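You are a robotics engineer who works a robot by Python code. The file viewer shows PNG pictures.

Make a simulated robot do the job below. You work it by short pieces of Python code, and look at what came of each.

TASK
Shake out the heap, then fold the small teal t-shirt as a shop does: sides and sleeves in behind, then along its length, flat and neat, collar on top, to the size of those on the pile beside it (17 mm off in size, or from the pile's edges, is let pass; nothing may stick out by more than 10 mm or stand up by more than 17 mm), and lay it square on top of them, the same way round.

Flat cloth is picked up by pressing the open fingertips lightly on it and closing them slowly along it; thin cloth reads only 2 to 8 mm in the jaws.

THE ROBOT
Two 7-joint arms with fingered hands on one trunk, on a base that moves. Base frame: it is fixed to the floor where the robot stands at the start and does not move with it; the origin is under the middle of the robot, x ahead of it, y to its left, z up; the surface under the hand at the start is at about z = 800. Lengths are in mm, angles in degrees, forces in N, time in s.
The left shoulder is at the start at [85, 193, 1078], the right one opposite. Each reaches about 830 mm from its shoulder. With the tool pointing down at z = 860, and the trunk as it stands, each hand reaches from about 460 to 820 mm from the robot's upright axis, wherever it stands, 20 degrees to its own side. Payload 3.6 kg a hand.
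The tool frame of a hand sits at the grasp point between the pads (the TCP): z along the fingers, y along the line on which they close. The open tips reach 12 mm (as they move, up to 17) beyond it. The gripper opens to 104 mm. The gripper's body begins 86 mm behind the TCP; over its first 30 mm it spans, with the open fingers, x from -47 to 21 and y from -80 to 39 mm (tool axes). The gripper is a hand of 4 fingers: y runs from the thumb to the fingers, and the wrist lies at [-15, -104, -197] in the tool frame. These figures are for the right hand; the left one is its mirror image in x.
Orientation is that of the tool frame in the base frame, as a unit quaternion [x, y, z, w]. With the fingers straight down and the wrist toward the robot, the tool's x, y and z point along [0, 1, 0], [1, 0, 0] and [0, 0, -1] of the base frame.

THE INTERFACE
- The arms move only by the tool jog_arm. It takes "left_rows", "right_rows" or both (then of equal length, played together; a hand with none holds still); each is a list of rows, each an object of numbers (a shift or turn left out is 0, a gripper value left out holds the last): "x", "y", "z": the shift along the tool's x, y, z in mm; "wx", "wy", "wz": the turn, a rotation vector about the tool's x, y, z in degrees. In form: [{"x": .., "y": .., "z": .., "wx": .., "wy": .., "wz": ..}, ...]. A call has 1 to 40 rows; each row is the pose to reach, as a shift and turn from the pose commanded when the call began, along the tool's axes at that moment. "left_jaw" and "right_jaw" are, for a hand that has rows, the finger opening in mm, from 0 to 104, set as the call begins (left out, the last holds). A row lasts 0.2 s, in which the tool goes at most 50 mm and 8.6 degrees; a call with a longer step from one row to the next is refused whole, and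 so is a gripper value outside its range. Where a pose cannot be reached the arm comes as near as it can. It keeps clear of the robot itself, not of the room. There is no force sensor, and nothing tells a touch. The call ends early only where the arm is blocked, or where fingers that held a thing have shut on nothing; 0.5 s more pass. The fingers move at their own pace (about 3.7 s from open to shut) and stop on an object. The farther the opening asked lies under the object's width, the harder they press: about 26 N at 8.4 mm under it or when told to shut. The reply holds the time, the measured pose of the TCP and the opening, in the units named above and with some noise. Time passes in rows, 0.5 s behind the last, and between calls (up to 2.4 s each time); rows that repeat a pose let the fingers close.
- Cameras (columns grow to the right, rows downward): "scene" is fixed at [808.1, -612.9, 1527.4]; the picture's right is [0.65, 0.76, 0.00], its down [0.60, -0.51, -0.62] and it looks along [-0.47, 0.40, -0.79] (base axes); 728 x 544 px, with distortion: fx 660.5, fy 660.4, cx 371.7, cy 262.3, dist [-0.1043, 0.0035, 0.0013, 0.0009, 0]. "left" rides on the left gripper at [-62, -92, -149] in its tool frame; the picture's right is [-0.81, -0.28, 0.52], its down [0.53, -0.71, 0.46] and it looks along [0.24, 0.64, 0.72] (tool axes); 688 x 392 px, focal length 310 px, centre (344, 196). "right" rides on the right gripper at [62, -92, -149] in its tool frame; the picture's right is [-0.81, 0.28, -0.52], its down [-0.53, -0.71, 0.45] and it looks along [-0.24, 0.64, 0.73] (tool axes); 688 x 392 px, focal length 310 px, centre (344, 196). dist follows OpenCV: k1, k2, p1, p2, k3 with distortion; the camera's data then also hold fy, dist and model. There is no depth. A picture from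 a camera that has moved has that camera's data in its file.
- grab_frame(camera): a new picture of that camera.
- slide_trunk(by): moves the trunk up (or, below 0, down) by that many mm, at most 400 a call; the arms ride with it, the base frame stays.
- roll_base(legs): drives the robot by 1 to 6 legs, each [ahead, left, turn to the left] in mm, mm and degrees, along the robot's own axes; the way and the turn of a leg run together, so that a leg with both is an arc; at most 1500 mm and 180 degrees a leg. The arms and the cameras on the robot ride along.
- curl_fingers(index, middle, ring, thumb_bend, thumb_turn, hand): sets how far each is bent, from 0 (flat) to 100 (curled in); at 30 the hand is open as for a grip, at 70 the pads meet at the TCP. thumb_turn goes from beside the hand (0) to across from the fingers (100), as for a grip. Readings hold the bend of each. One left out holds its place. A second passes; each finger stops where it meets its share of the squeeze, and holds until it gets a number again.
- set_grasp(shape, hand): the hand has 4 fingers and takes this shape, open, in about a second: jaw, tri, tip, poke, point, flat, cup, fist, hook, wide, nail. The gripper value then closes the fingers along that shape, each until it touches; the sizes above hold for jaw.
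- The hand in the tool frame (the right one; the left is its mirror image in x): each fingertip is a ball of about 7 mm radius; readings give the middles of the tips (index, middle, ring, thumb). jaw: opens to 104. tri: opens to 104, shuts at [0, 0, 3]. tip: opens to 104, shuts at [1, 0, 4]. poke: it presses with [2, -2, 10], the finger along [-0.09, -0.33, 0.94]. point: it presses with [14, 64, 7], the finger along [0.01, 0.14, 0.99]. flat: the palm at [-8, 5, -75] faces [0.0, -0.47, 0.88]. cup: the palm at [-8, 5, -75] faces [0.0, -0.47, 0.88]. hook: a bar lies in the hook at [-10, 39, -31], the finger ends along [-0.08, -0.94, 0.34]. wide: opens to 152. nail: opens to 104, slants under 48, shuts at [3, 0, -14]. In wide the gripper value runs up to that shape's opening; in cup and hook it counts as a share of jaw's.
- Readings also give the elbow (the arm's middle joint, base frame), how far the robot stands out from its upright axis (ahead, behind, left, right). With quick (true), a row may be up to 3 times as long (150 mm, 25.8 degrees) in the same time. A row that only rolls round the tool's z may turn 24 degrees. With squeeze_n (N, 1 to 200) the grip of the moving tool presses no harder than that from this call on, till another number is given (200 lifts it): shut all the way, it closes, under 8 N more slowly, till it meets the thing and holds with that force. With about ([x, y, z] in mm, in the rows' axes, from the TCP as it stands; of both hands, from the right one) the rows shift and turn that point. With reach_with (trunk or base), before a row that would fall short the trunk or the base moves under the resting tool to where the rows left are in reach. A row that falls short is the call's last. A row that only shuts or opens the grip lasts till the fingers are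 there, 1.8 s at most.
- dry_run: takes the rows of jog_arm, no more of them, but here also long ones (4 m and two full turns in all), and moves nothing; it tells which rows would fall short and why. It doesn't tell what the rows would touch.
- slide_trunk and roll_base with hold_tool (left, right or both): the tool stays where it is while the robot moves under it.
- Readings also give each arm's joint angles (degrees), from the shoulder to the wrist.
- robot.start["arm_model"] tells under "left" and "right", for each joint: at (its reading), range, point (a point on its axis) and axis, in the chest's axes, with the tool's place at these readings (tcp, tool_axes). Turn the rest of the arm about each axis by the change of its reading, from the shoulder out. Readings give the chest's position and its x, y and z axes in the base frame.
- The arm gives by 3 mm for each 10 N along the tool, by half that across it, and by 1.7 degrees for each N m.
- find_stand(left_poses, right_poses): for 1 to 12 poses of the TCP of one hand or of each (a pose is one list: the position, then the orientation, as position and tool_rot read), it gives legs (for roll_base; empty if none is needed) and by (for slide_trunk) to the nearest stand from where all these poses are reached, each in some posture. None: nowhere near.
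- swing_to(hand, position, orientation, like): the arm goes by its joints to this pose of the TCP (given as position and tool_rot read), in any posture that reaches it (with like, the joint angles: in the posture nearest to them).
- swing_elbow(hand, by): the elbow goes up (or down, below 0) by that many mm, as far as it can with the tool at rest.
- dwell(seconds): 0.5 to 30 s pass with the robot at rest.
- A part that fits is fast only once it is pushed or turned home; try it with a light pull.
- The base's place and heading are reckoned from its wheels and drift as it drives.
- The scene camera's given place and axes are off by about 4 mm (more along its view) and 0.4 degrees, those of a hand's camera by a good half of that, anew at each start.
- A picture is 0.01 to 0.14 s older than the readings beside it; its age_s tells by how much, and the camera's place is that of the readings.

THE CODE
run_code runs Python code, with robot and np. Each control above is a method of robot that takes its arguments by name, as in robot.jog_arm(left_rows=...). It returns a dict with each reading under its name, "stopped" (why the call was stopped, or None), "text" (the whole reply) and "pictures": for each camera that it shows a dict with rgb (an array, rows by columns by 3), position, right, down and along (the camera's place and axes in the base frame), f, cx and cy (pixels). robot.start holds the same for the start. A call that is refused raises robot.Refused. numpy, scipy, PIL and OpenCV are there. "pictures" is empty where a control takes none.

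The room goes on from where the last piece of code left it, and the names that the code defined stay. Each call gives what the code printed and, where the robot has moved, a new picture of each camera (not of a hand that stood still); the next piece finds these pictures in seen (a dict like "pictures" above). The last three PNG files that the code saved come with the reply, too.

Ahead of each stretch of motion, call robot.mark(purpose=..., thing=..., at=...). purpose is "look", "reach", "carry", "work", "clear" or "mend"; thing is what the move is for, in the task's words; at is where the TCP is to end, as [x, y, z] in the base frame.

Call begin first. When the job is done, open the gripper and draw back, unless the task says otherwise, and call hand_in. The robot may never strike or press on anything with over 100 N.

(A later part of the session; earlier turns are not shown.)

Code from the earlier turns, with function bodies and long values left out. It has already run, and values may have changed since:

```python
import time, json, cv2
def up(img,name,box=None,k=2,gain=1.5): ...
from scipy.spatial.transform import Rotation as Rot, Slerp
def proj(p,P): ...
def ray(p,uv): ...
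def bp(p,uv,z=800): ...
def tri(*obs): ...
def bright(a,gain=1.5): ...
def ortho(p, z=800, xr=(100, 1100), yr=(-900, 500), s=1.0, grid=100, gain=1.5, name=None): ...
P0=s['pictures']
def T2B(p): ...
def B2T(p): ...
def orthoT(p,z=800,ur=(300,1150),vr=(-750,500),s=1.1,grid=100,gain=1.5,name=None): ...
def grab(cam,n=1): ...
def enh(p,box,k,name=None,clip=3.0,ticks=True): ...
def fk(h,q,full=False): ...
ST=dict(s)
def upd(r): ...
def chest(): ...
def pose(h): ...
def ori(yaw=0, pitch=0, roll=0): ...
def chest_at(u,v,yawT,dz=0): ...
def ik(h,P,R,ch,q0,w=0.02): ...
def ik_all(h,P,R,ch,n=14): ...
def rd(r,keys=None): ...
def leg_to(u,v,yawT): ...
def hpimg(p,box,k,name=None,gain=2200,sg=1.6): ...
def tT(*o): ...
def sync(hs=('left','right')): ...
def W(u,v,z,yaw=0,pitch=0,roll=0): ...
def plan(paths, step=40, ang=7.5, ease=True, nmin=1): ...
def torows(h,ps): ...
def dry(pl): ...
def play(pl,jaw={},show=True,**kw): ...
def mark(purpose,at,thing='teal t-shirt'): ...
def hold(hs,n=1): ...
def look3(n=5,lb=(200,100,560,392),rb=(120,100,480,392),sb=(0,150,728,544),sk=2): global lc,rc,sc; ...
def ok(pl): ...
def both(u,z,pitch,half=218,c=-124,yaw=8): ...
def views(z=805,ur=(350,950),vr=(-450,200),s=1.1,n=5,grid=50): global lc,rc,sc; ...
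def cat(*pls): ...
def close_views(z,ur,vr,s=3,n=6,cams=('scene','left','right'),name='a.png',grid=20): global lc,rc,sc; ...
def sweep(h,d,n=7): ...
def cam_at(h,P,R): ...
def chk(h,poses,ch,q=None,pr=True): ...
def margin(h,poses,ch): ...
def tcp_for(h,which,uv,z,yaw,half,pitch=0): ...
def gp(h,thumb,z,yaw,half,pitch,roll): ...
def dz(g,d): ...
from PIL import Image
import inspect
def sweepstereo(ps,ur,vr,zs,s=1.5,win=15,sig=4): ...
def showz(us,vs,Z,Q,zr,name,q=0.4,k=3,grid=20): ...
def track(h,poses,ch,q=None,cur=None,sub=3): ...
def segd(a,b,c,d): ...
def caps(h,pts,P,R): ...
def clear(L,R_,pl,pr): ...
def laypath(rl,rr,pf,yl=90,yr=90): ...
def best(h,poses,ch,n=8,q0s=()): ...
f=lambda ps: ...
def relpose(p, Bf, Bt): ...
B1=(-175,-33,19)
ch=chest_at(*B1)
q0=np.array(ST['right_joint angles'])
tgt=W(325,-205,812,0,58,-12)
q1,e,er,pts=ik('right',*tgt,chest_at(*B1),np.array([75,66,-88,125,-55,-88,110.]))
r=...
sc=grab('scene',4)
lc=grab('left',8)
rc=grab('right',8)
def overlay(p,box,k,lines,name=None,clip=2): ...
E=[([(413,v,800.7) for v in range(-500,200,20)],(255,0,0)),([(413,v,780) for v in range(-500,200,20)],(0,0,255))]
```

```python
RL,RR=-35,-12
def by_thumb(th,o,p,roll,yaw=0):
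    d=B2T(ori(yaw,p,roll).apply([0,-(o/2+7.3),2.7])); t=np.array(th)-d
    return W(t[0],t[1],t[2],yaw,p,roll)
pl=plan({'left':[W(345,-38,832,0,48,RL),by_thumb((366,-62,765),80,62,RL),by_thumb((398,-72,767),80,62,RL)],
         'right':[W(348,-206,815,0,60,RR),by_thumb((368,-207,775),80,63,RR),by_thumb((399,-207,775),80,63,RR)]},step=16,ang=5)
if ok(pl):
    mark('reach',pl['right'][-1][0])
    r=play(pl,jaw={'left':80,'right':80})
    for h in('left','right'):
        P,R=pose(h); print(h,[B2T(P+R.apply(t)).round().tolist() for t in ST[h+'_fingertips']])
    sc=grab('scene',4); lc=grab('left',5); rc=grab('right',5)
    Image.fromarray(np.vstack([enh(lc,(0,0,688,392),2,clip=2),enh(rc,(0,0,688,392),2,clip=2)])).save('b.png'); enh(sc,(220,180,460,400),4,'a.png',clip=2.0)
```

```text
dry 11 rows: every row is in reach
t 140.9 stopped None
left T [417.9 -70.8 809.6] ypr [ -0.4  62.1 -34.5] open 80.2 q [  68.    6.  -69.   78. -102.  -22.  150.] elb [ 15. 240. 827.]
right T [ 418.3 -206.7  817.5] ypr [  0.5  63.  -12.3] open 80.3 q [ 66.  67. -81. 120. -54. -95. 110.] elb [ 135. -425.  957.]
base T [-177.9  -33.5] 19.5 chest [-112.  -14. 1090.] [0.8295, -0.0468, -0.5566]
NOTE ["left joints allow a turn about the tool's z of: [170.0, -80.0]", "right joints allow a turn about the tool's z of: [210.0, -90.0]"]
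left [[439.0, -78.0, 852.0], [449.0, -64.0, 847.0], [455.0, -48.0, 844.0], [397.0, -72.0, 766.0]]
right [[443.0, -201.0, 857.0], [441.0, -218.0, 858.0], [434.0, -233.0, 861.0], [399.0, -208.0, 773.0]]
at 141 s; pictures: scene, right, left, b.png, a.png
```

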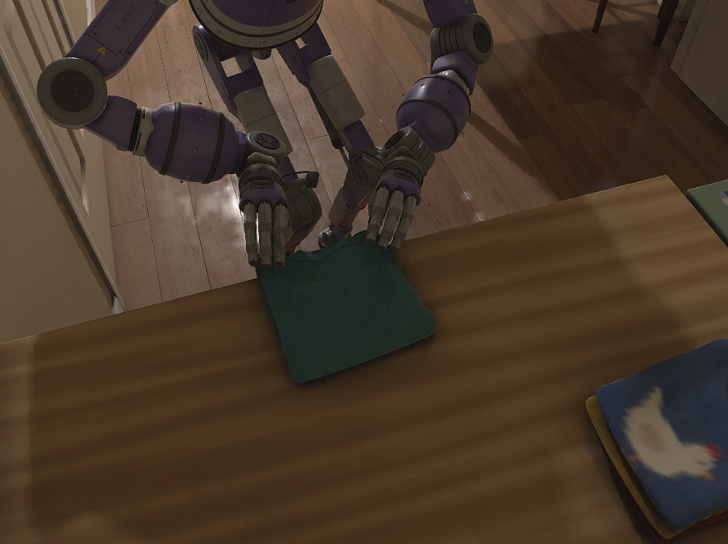

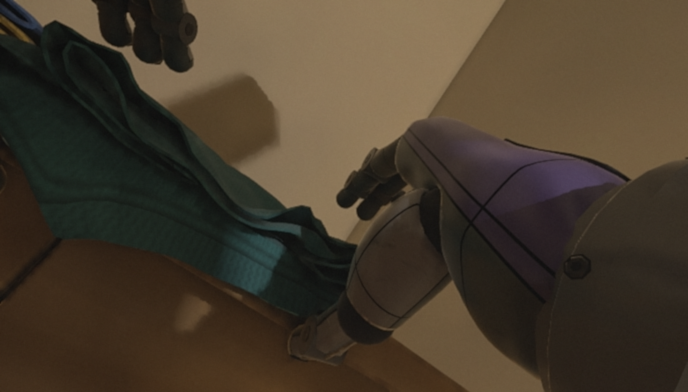

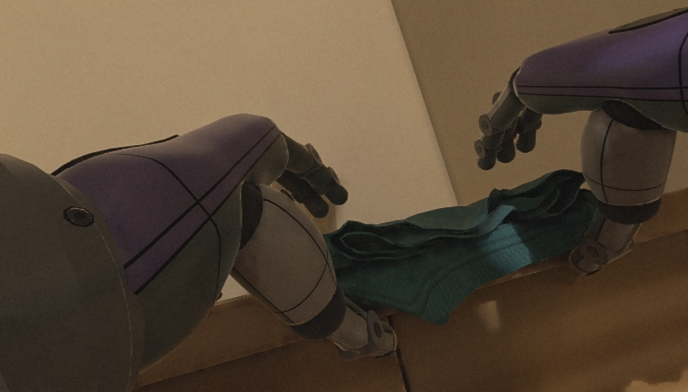

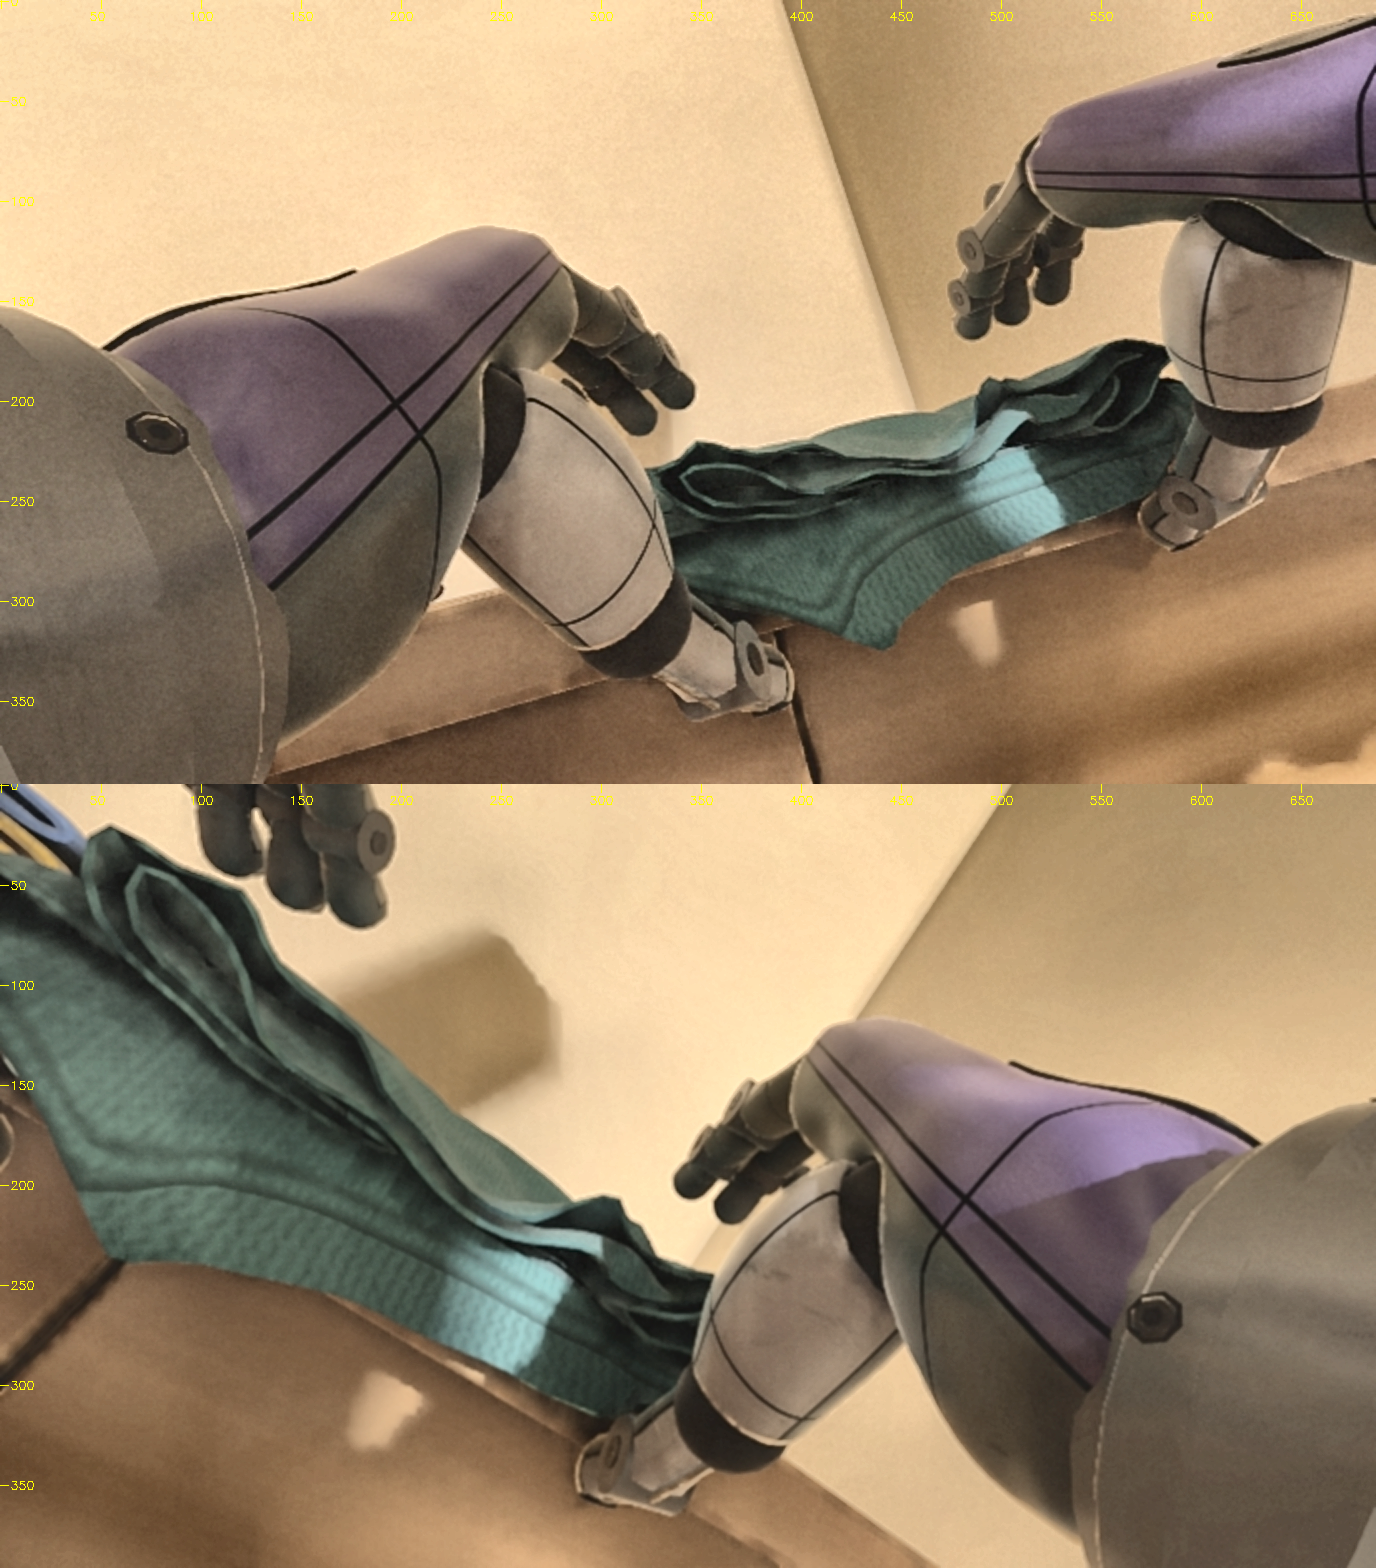

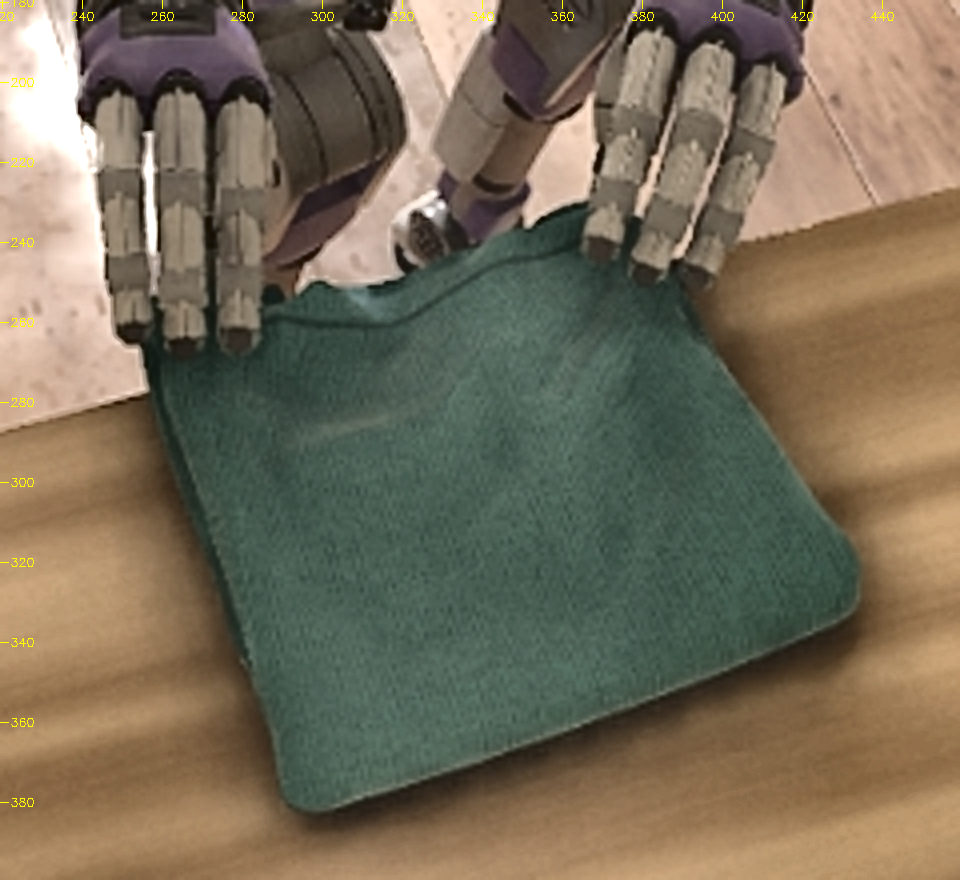

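```python
L=[]
for h in('left','right'):
    P,R=pose(h); L.append(([B2T(P+R.apply(t)) for t in ST[h+'_fingertips']],(255,0,0)))
L.append(([(413,v,800.7) for v in range(-400,100,20)],(0,0,255)))
overlay(sc,(220,200,440,320),6,L,'a.png')
E=[([(413,v,800.7) for v in range(-500,200,10)],(255,0,0)),([(413,v,772) for v in range(-500,200,10)],(0,0,255))]
overlay(lc,(130,150,688,392),2,E,'b.png');
```

```text
at 141 s; pictures: a.png, b.png
```

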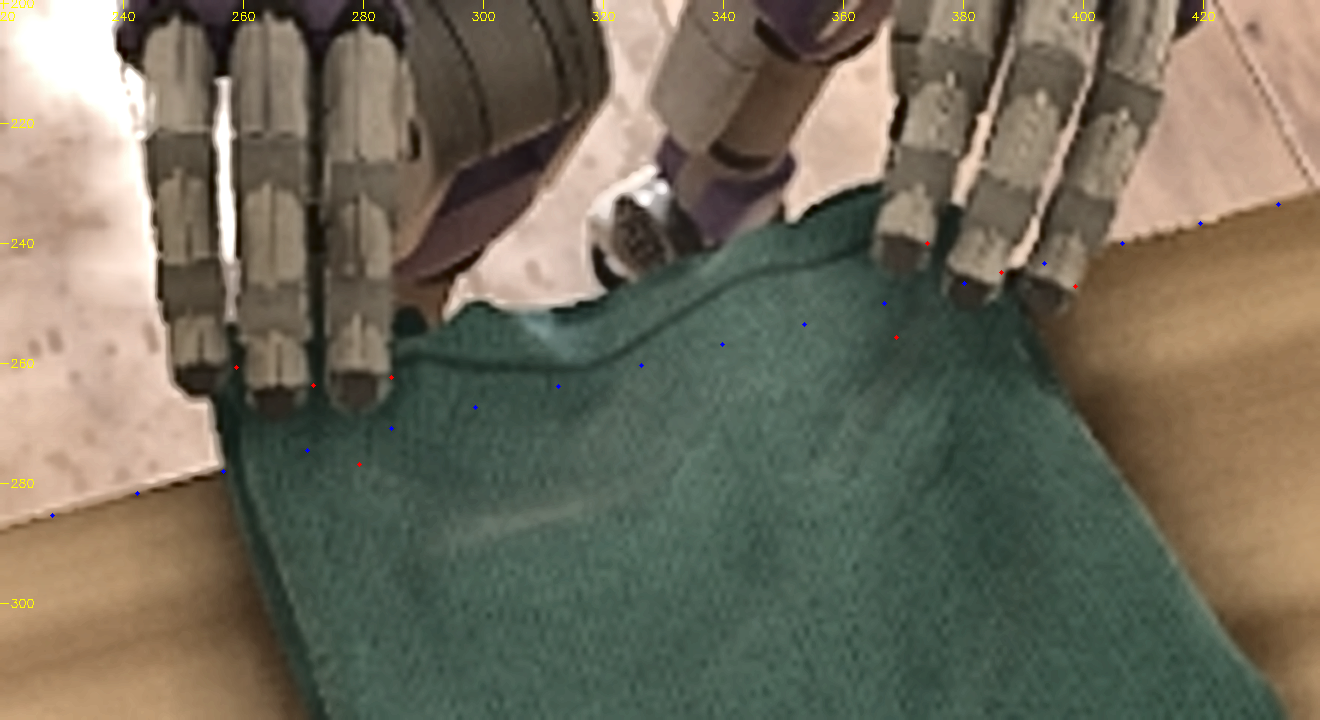

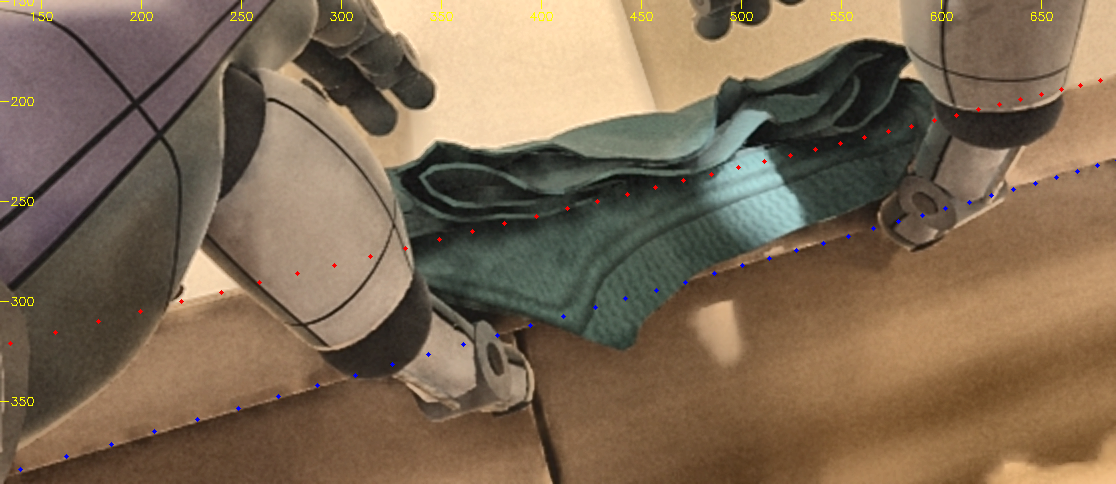

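```python
O=[80,62,45,28,12,0]; rows={'left':[],'right':[]}
for i in range(16):
    o=max(0,80-5.6*(i+1)); f=lambda a:np.interp(-o,[-x for x in O],a)
    rows['left'].append(by_thumb((f([398,400,401,403,405,407]),-72,f([767,784,800,814,821,824])),o,62,RL))
    rows['right'].append(by_thumb((f([399,400,401,403,405,407]),-207,f([775,788,802,814,821,824])),o,63,RR))
if ok(rows):
    mark('reach',rows['right'][-1][0])
    r=play(rows,jaw={'left':0,'right':0})
    for h in('left','right'):
        P,R=pose(h); print(h,[B2T(P+R.apply(t)).round().tolist() for t in ST[h+'_fingertips']],ST[h+'_fingertips'])
    sc=grab('scene',4); lc=grab('left',5); rc=grab('right',5)
    Image.fromarray(np.vstack([enh(lc,(0,0,688,392),2,clip=2),enh(rc,(0,0,688,392),2,clip=2)])).save('b.png'); enh(sc,(220,180,460,400),4,'a.png',clip=2.0)
```

```text
dry 16 rows: every row is in reach
t 144.5 stopped None
left T [409.1 -70.2 831.8] ypr [ -0.4  62.1 -34.5] open 0.0 q [ 65.   6. -63.  85. -94. -16. 138.] elb [ -0. 237. 816.]
right T [ 407.6 -206.5  831.5] ypr [  0.5  63.  -12.3] open 0.0 q [ 66.  69. -81. 124. -54. -96. 108.] elb [ 132. -430.  963.]
base T [-177.9  -33.5] 19.5 chest [-112.  -14. 1090.] [0.8295, -0.0468, -0.5566]
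NOTE ["left joints allow a turn about the tool's z of: [170.0, -80.0]", "right joints allow a turn about the tool's z of: [210.0, -90.0]"]
left [[411.0, -78.0, 836.0], [420.0, -63.0, 828.0], [423.0, -47.0, 825.0], [406.0, -73.0, 819.0]] [[-6.2, 4.4, 4.6], [12.7, 1.7, 5.0], [27.6, 0.7, -0.3], [-0.5, -12.7, 3.7]]
right [[415.0, -201.0, 833.0], [412.0, -219.0, 834.0], [403.0, -233.0, 834.0], [405.0, -206.0, 818.0]] [[6.4, 4.3, 4.4], [-11.5, 4.0, 5.5], [-26.8, 0.1, 0.1], [1.5, -13.4, 4.1]]
at 145 s; pictures: scene, right, left, b.png, a.png
```

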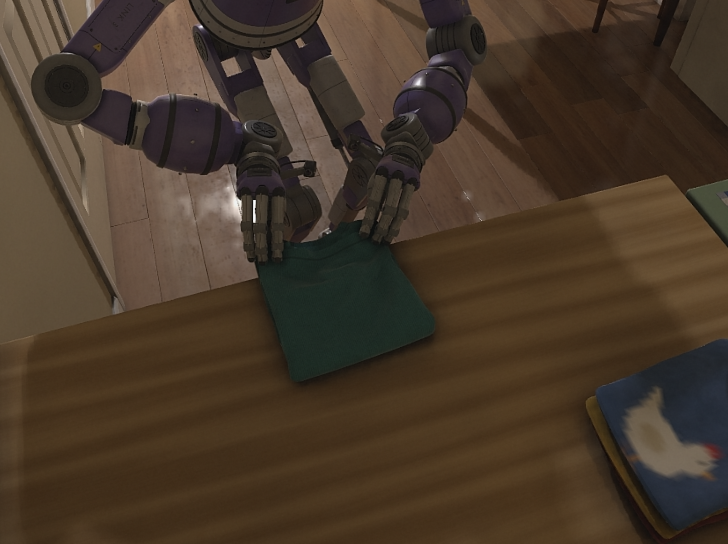

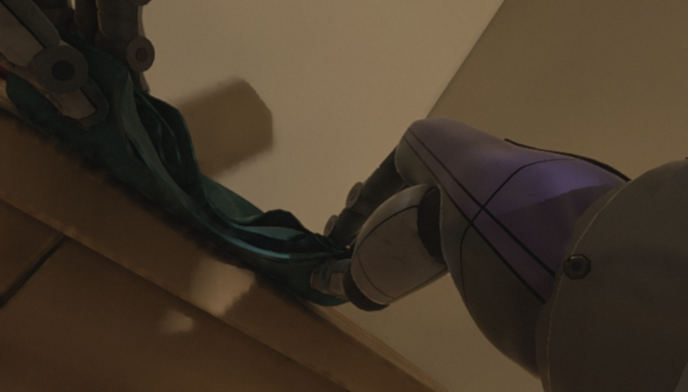

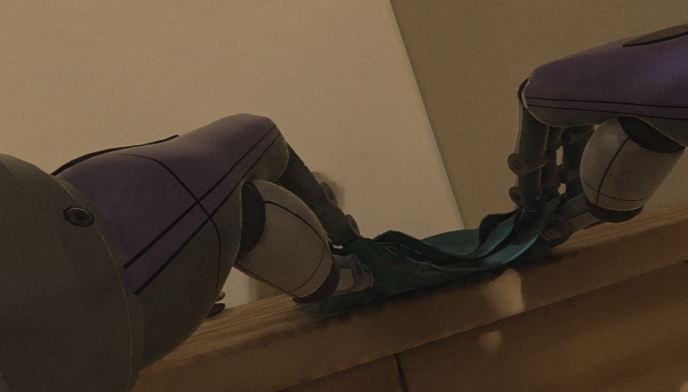

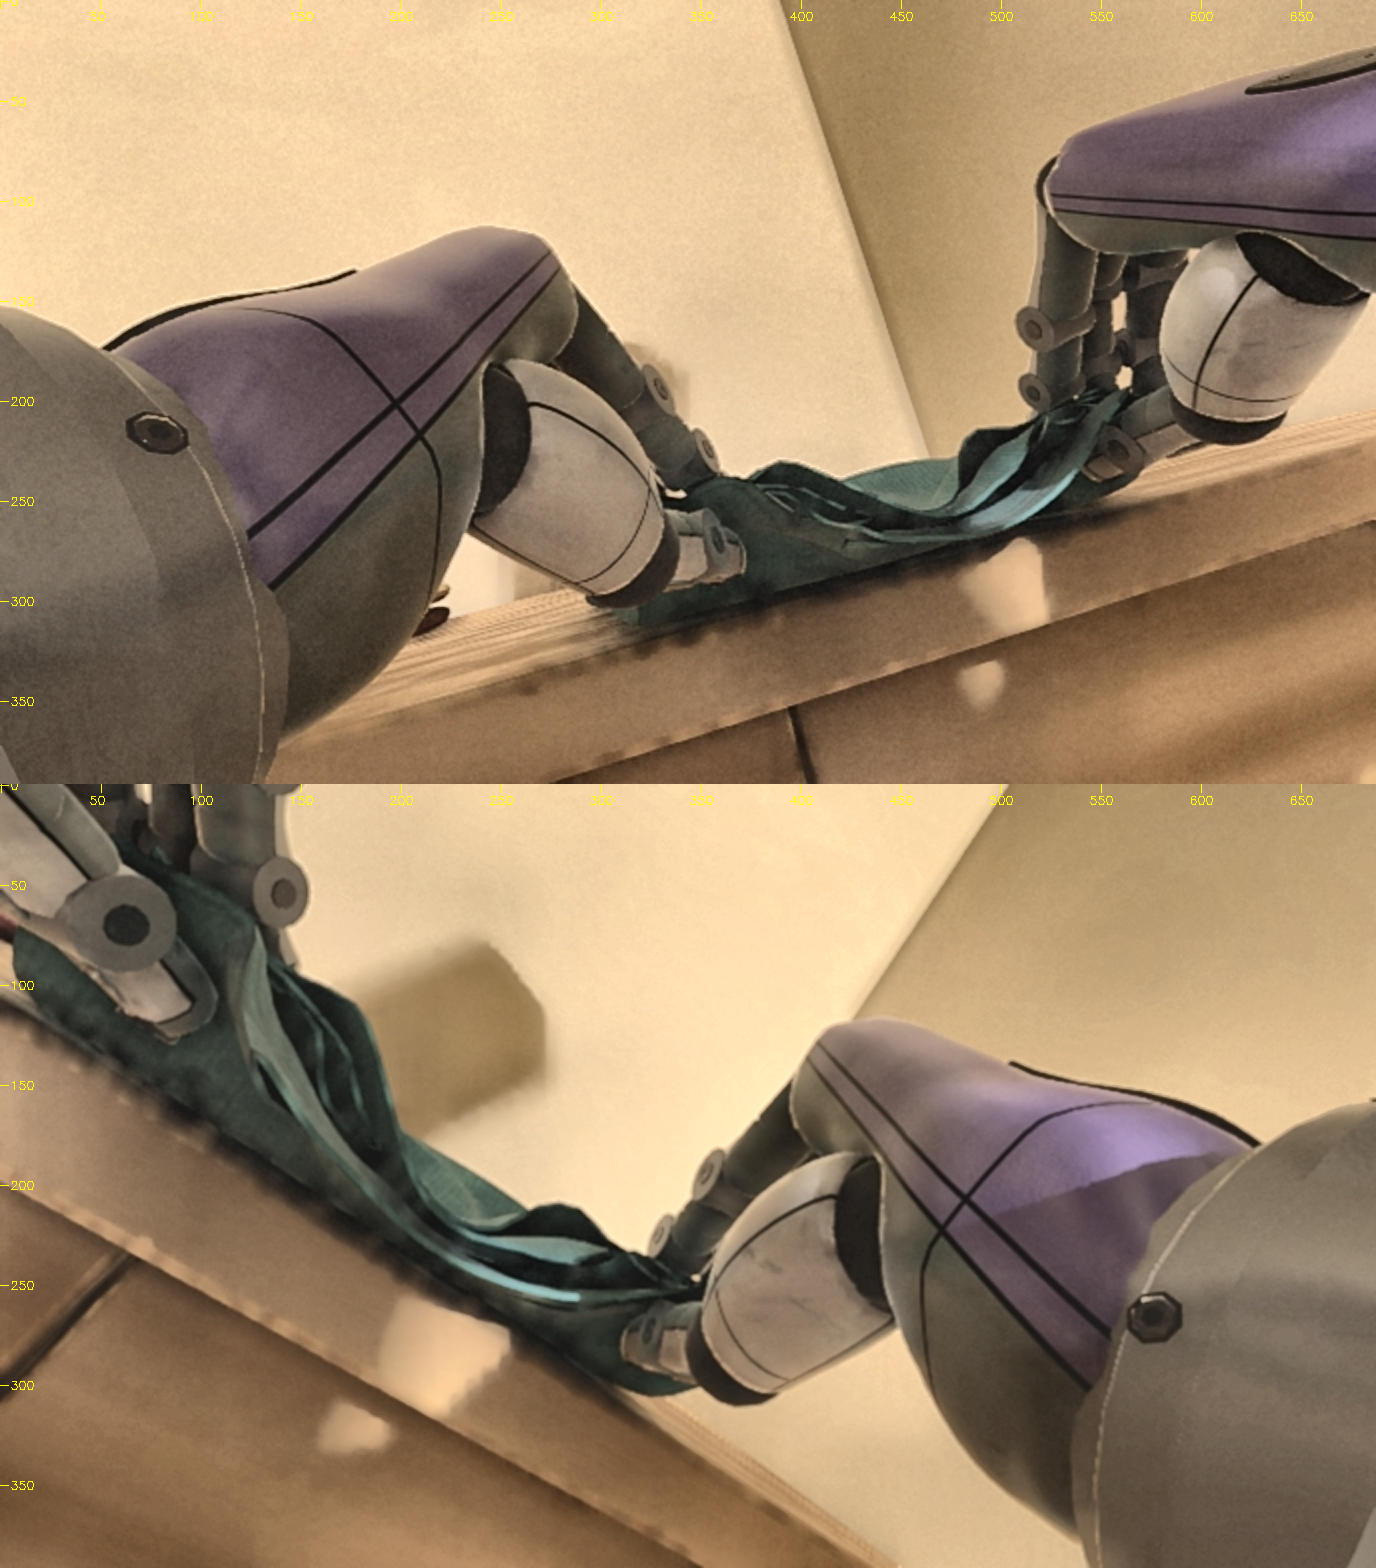

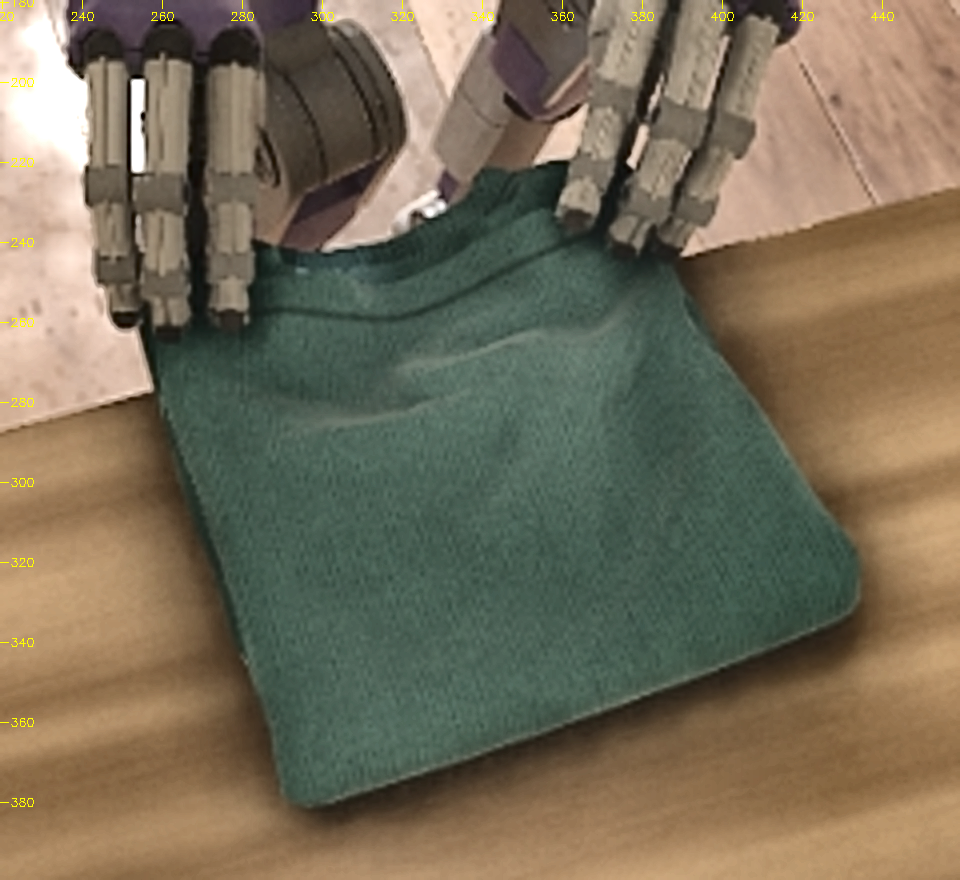

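```python
K=[(424,888,48),(452,948,30),(476,1003,12),(482,1058,0)]
pl=plan({'left':[W(u,-69+min(i,2)*.5,z,0,p,RL) for i,(u,z,p) in enumerate(K)],'right':[W(u,-207.5-min(i,2)*.5,z,0,p,RR-2*i) for i,(u,z,p) in enumerate(K)]},step=22,ang=6)
Bn=(-177.9,-33.5,19.5); B2=(220,0,36)
Lp,Rp=laypath(-35,-22,-35,78,85)
rest=plan({'left':[pl['left'][-1]]+[relpose(p,B2,Bn) for p in Lp],'right':[pl['right'][-1]]+[relpose(p,B2,Bn) for p in Rp]},step=45,ang=8.4)
print([len(pl['left']),len(rest['left'])])
if ok(pl):
    mark('carry',pl['right'][-1][0])
    r=play(pl)
    sc=grab('scene',4); lc=grab('left',5); rc=grab('right',5)
    Image.fromarray(np.vstack([enh(lc,(0,0,688,392),2,clip=2),enh(rc,(0,0,688,392),2,clip=2)])).save('b.png'); enh(sc,(180,60,480,380),4,'a.png',clip=2.0)
```

```text
[13, 23]
dry 13 rows: every row is in reach
t 147.7 stopped None
left T [ 482.3  -68.6 1057.8] ypr [ -0.1   0.3 -35. ] open 0.0 q [136.  -6. -84.  52.  94. -52.  52.] elb [ 143.  216. 1150.]
right T [ 481.5 -208.2 1057.2] ypr [  0.1   0.  -18.3] open 0.0 q [ 122.   56.  -55.   96.   49. -110.   34.] elb [ 233. -355. 1090.]
base T [-177.9  -33.5] 19.5 chest [-112.  -14. 1090.] [0.8298, -0.0468, -0.556]
NOTE ["left joints allow a turn about the tool's z of: [50.0, -30.0]", "right joints allow a turn about the tool's z of: [50.0, -100.0]"]
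at 148 s; pictures: scene, right, left, b.png, a.png
```

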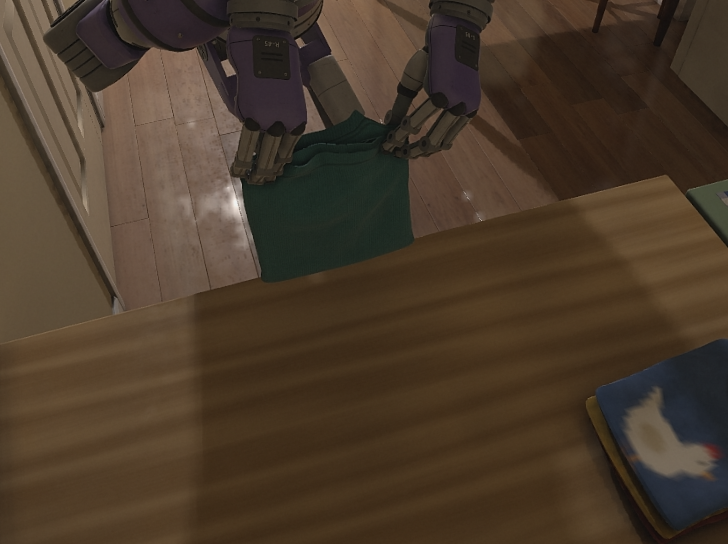

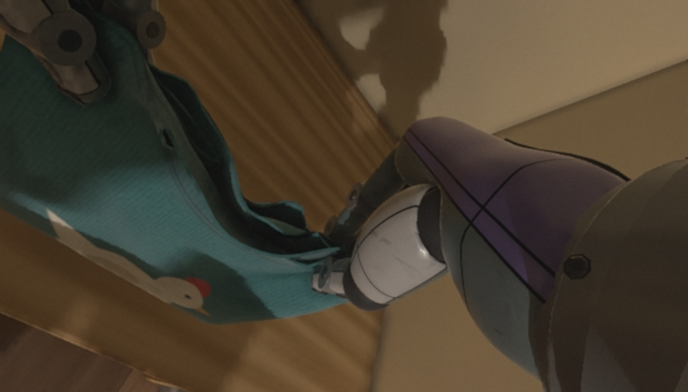

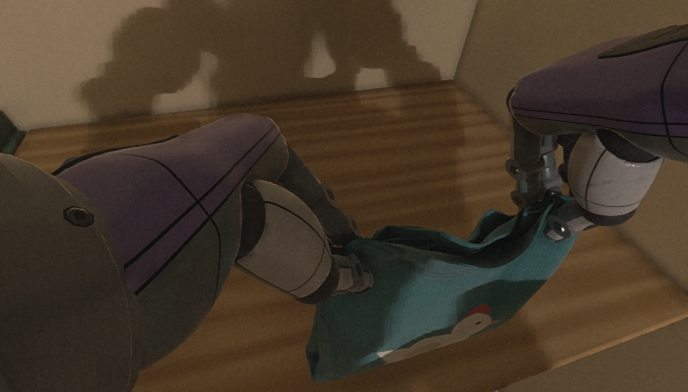

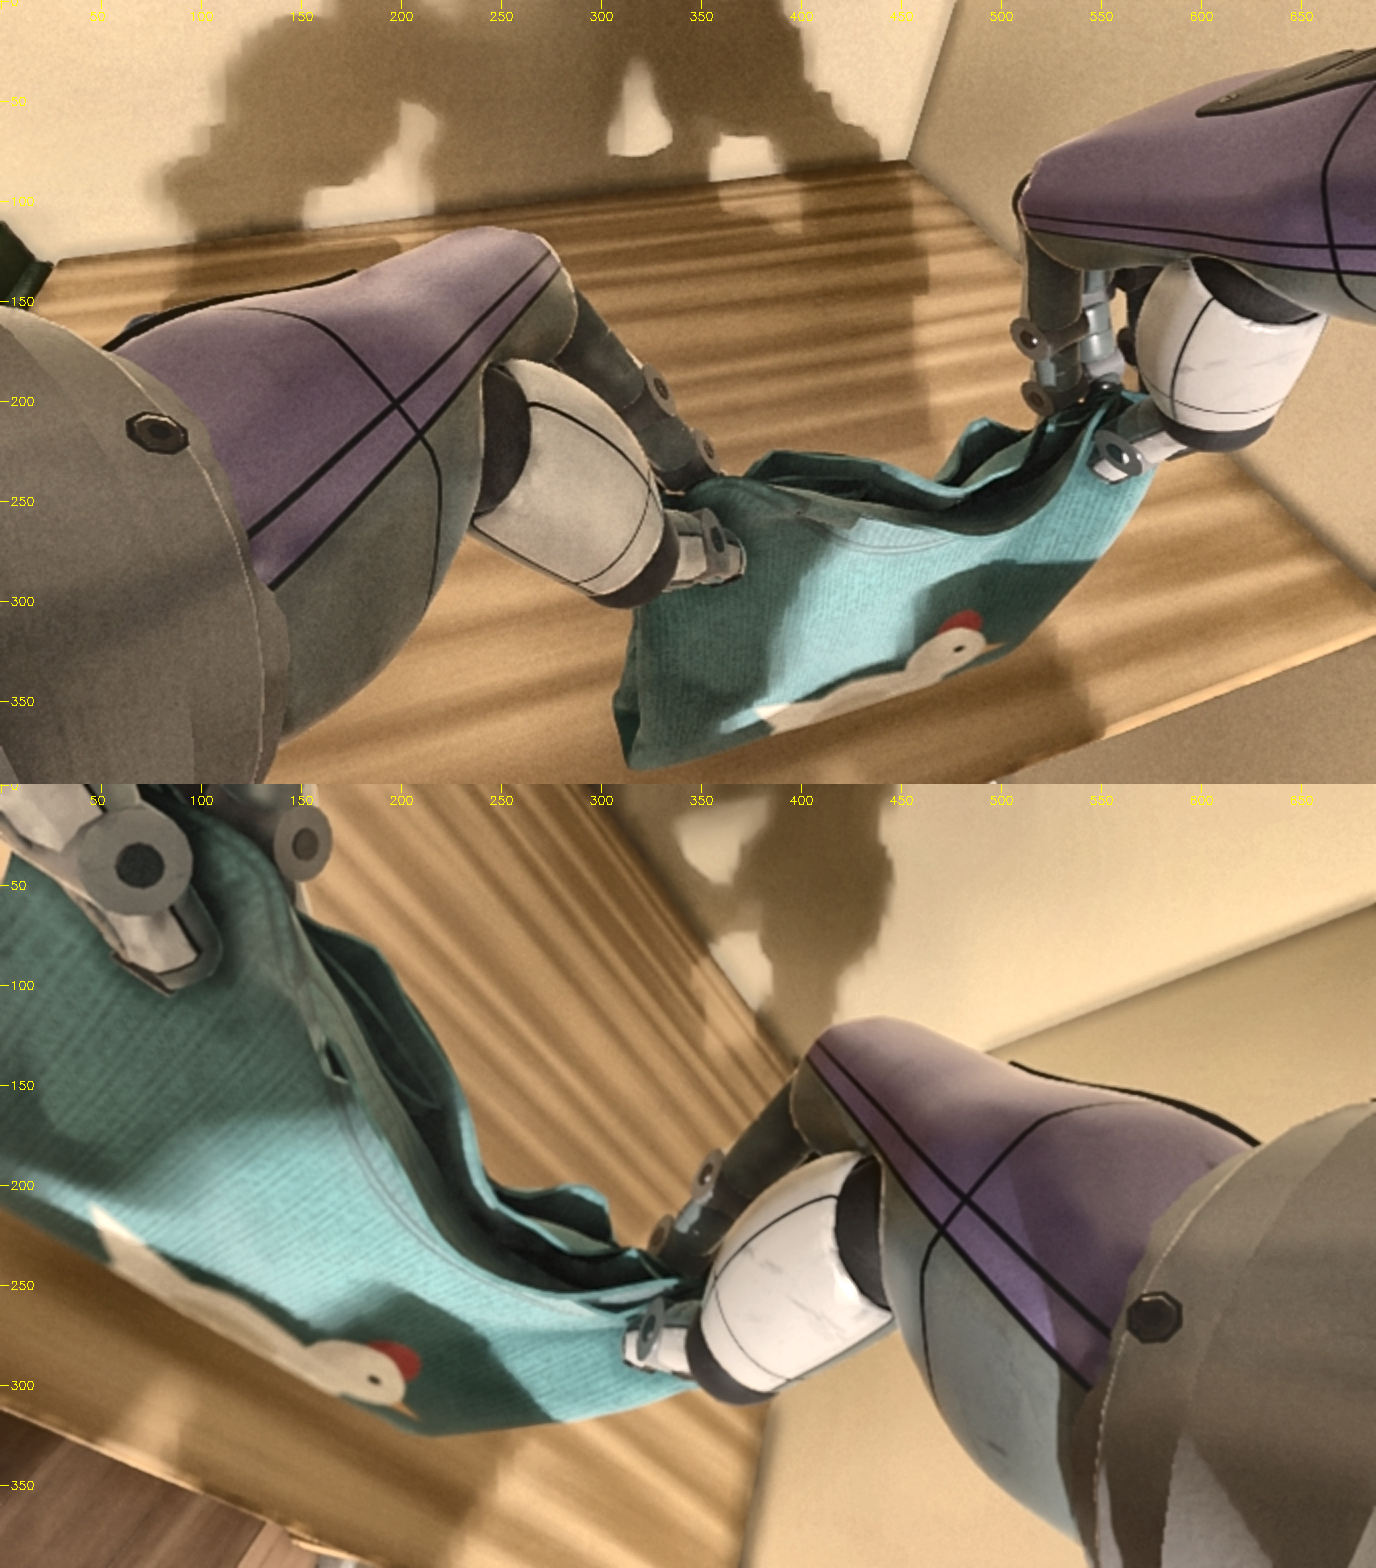

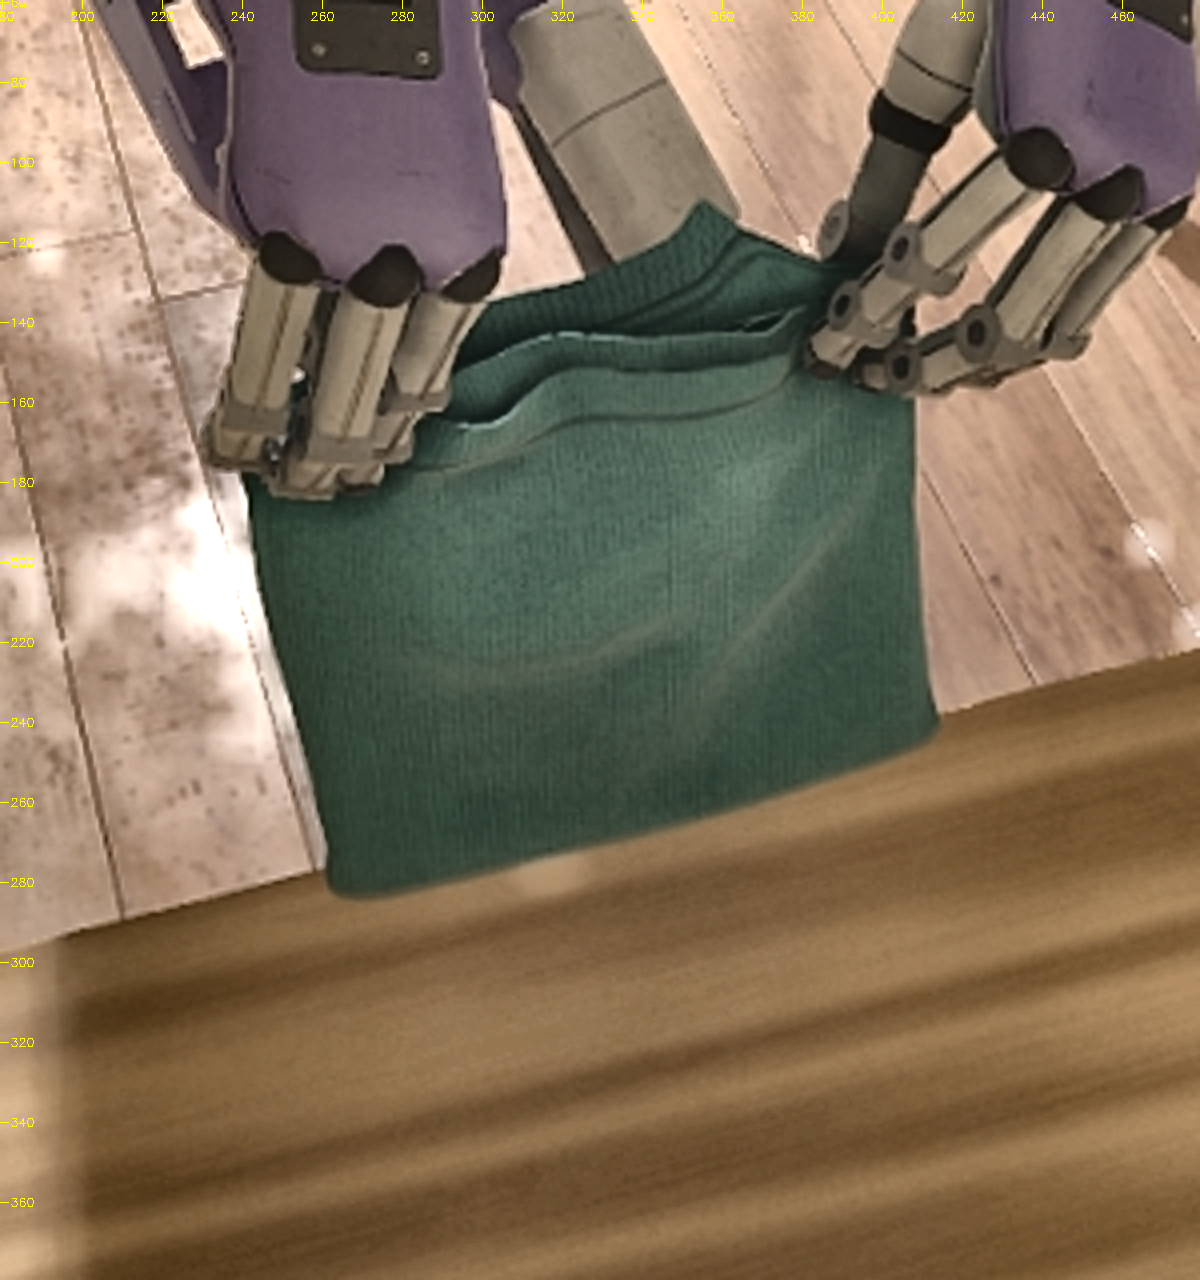

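```python
print('botL',tT((lc,(317,383)),(sc,(413+5,241))))
print('botR',tT((rc,(212,324)),(sc,(264+5,282))))
print('eye',tT((lc,(479,323)),(rc,(186,297))))
print('tail',tT((lc,(359,363)),(rc,(45,211))))
def packpose(uc,vc,z,psi,p,sep=140,rl=-35,rr=-22,yl=None,yr=None):
    e=np.array([-np.sin(np.radians(psi)),np.cos(np.radians(psi))])*sep/2
    return W(uc+e[0],vc+e[1],z,psi if yl is None else yl,p,rl),W(uc-e[0],vc-e[1],z,psi if yr is None else yr,p,rr)
for B2 in[(220,0,36),(230,20,30)]:
    lay=[packpose(815,v,z,90,p,yl=80,yr=86) for v,z,p in[(105,1070,0),(125,1020,-5),(190,970,-20),(258,893,-38)]]
    lay=[(relpose(a,B2,Bn),relpose(b,B2,Bn)) for a,b in lay]
    c0=np.array([482,-138]); c1=(B2T(lay[0][0][0])+B2T(lay[0][1][0]))[:2]/2; psi1=90+Bn[2]-B2[2]
    turn=[packpose(*(c0+(c1-c0)*k),1058+12*k,psi1*k,0,rr=-18-4*k,yl=(psi1-10)*k,yr=(psi1-4)*k) for k in(.25,.5,.75)]
    allp=turn+lay
    pl=plan({'left':[a for a,b in allp],'right':[b for a,b in allp]},step=30,ang=7.5)
    print(B2,c1.round(),psi1); ok(pl)
```

```text
botL (array([465. , -34.3, 862.7]), array([7.9, 7.9]))
botR (array([ 465.5, -236.3,  862. ]), array([9.7, 9.7]))
eye (array([ 446. , -175.2,  963.8]), array([1.2, 1.2]))
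tail (array([461.6, -82.5, 897.5]), array([1.3, 1.3]))
(220, 0, 36) [ 422. -102.] 73.5
dry 19 rows: every row is in reach
(230, 20, 30) [413. -57.] 79.5
dry 20 rows: every row is in reach
at 149 s; pictures: scene
```

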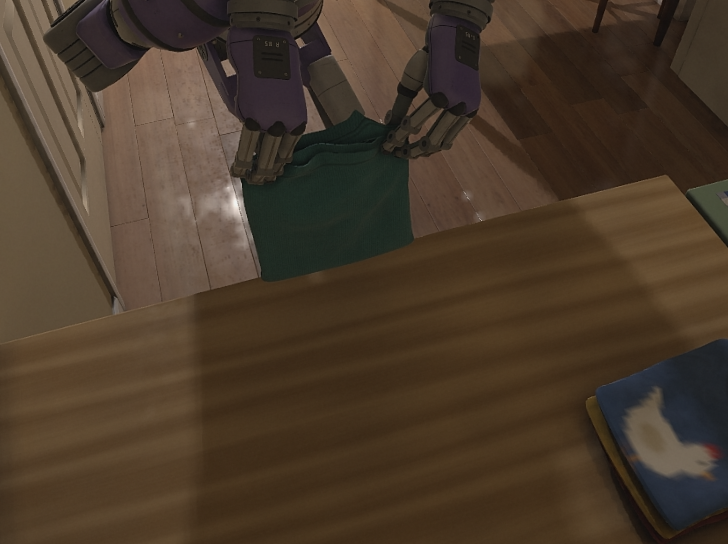

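```python
def ray(p,uv):
    a=bp(p,uv,800.); c=np.array(p['position']); d=np.array(a)-c; return B2T(c),B2T(d/np.linalg.norm(d))
def inrobot(c,d,B):
    Rz=Rot.from_euler('z',-B[2],degrees=True); return Rz.apply(c-[B[0],B[1],0]),Rz.apply(d)
def meet(rs):
    A=sum(np.eye(3)-np.outer(d,d) for c,d in rs); b=sum((np.eye(3)-np.outer(d,d))@c for c,d in rs); X=np.linalg.solve(A,b)
    return X.round(),[round(float(np.linalg.norm(np.cross(X-c,d))),1) for c,d in rs]
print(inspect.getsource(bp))
B0=(0,0,22.39)
Image.fromarray(np.hstack([enh(P0['scene'],(180,0,460,280),3,clip=2),enh(seen['scene'] if 'scene' in seen else sc,(180,0,460,280),3,clip=2)])).save('a.png')
# left knee hub: start picture and the picture at the stand before last
print('left knee',meet([inrobot(*ray(sc,(406,225)),B0),inrobot(*ray(sc,(365,170)),Bn)]))
print('right hip',meet([inrobot(*ray(sc,(228,90)),B0),inrobot(*ray(sc,(197,48)),Bn)]))
for u in(465,475,485):
    o=[]
    for uv in[(413,241),(263,281)]:
        c,d=ray(sc,uv); o.append((c+d*(u-c[0])/d[0]).round())
    print(u,o)
```

```text
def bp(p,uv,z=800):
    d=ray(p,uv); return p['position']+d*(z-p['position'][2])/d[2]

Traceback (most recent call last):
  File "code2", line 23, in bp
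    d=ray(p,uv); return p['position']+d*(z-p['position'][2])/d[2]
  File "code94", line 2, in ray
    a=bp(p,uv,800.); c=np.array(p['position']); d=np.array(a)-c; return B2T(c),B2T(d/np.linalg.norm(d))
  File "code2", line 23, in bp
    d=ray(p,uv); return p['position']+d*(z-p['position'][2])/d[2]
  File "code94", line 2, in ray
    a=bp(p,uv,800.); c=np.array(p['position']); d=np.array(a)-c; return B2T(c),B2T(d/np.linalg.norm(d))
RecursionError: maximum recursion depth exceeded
at 149 s; pictures: a.png
```

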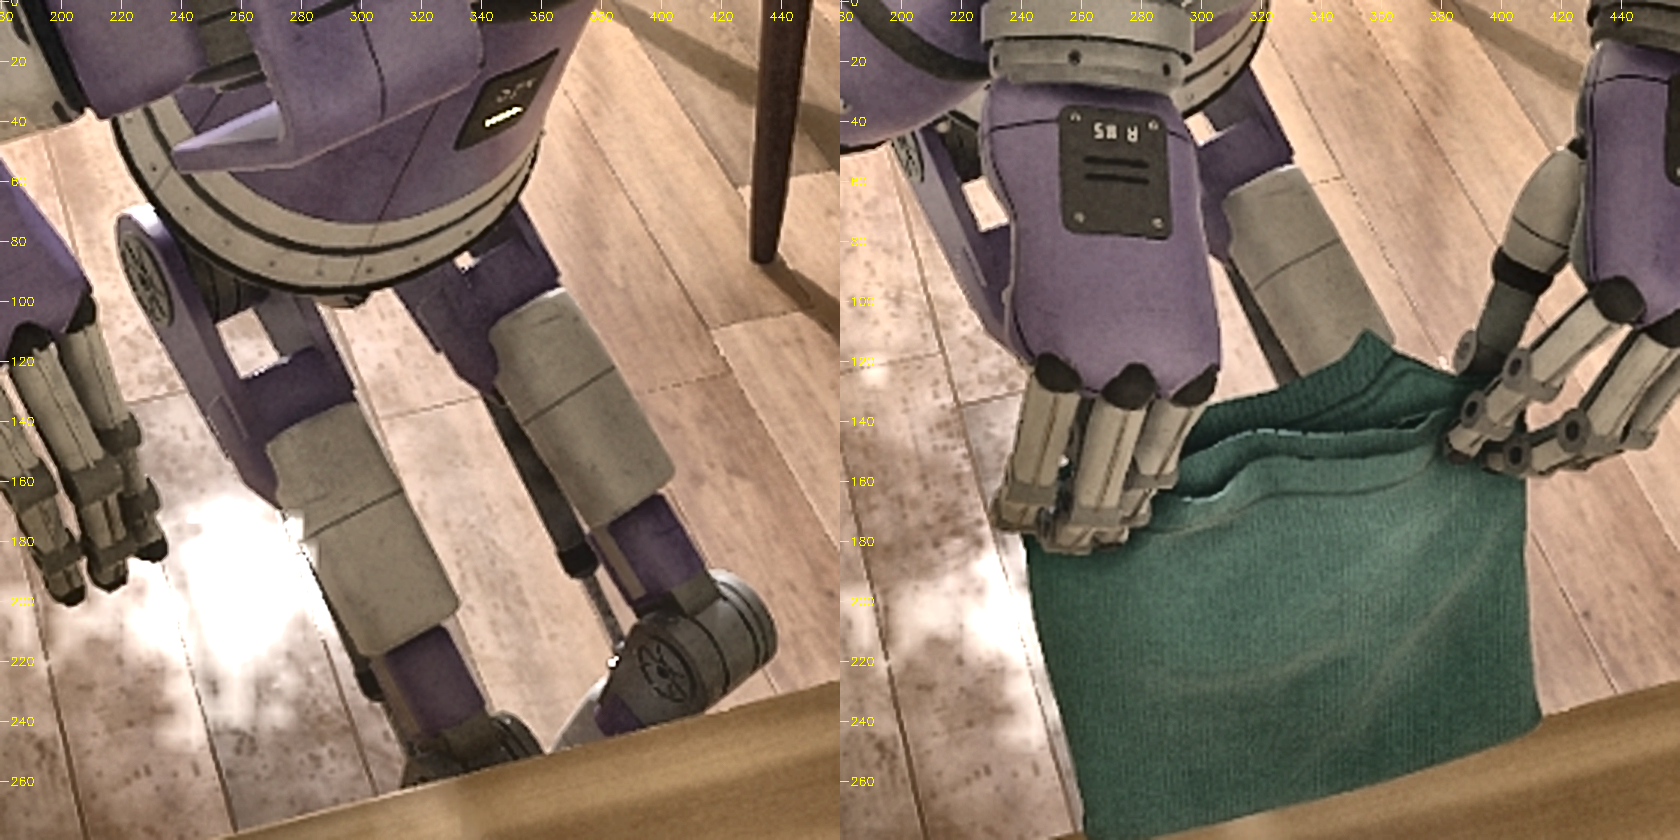

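```python
print([k for k in sc if k!='rgb'])
def ray(p,uv):
    K=np.array([[p['f'],0,p['cx']],[0,p.get('fy',p['f']),p['cy']],[0,0,1.]]); D=np.array(p['dist'],float) if p.get('dist') is not None else np.zeros(5)
    x,y=cv2.undistortPoints(np.array([[uv]],float),K,D)[0,0]
    d=np.array(p['along'])+x*np.array(p['right'])+y*np.array(p['down']); return d/np.linalg.norm(d)
def rayT(p,uv): return B2T(np.array(p['position'])),B2T(ray(p,uv))
for p in(sc,lc):
    X=bp(p,(100,100),800); print(proj(p,X))
print('eye',tT((lc,(479,323)),(rc,(186,297))))
print('pad corner',meet([inrobot(*rayT(sc,(367,96)),B0),inrobot(*rayT(sc,(332,55)),Bn)]))
print('left knee',meet([inrobot(*rayT(sc,(401,223)),B0),inrobot(*rayT(sc,(361,170)),Bn)]))
print('right hip',meet([inrobot(*rayT(sc,(229,92)),B0),inrobot(*rayT(sc,(201,51)),Bn)]))
for u in(465,475,485):
    o=[]
    for uv in[(413,241),(263,281)]:
        c,d=rayT(sc,uv); o.append((c+d*(u-c[0])/d[0]).round())
    print(u,o)
```

```text
['position', 'right', 'down', 'along', 'f', 'cx', 'cy', 'fy', 'dist', 'model', 'age_s']
[99.94253228 99.96915834]
[100.00414412  99.93841366]
eye (array([ 446. , -175.2,  963.8]), array([1.2, 1.2]))
pad corner (array([-73., 126., 644.]), [1.0, 1.0])
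left knee (array([141.,  42., 484.]), [4.0, 4.0])
right hip (array([-233., -118.,  679.]), [6.5, 6.5])
465 [array([465., -33., 862.]), array([ 465., -235.,  858.])]
475 [array([475., -37., 875.]), array([ 475., -235.,  871.])]
485 [array([485., -42., 888.]), array([ 485., -236.,  884.])]
at 149 s; pictures: none, as the robot has not moved
```

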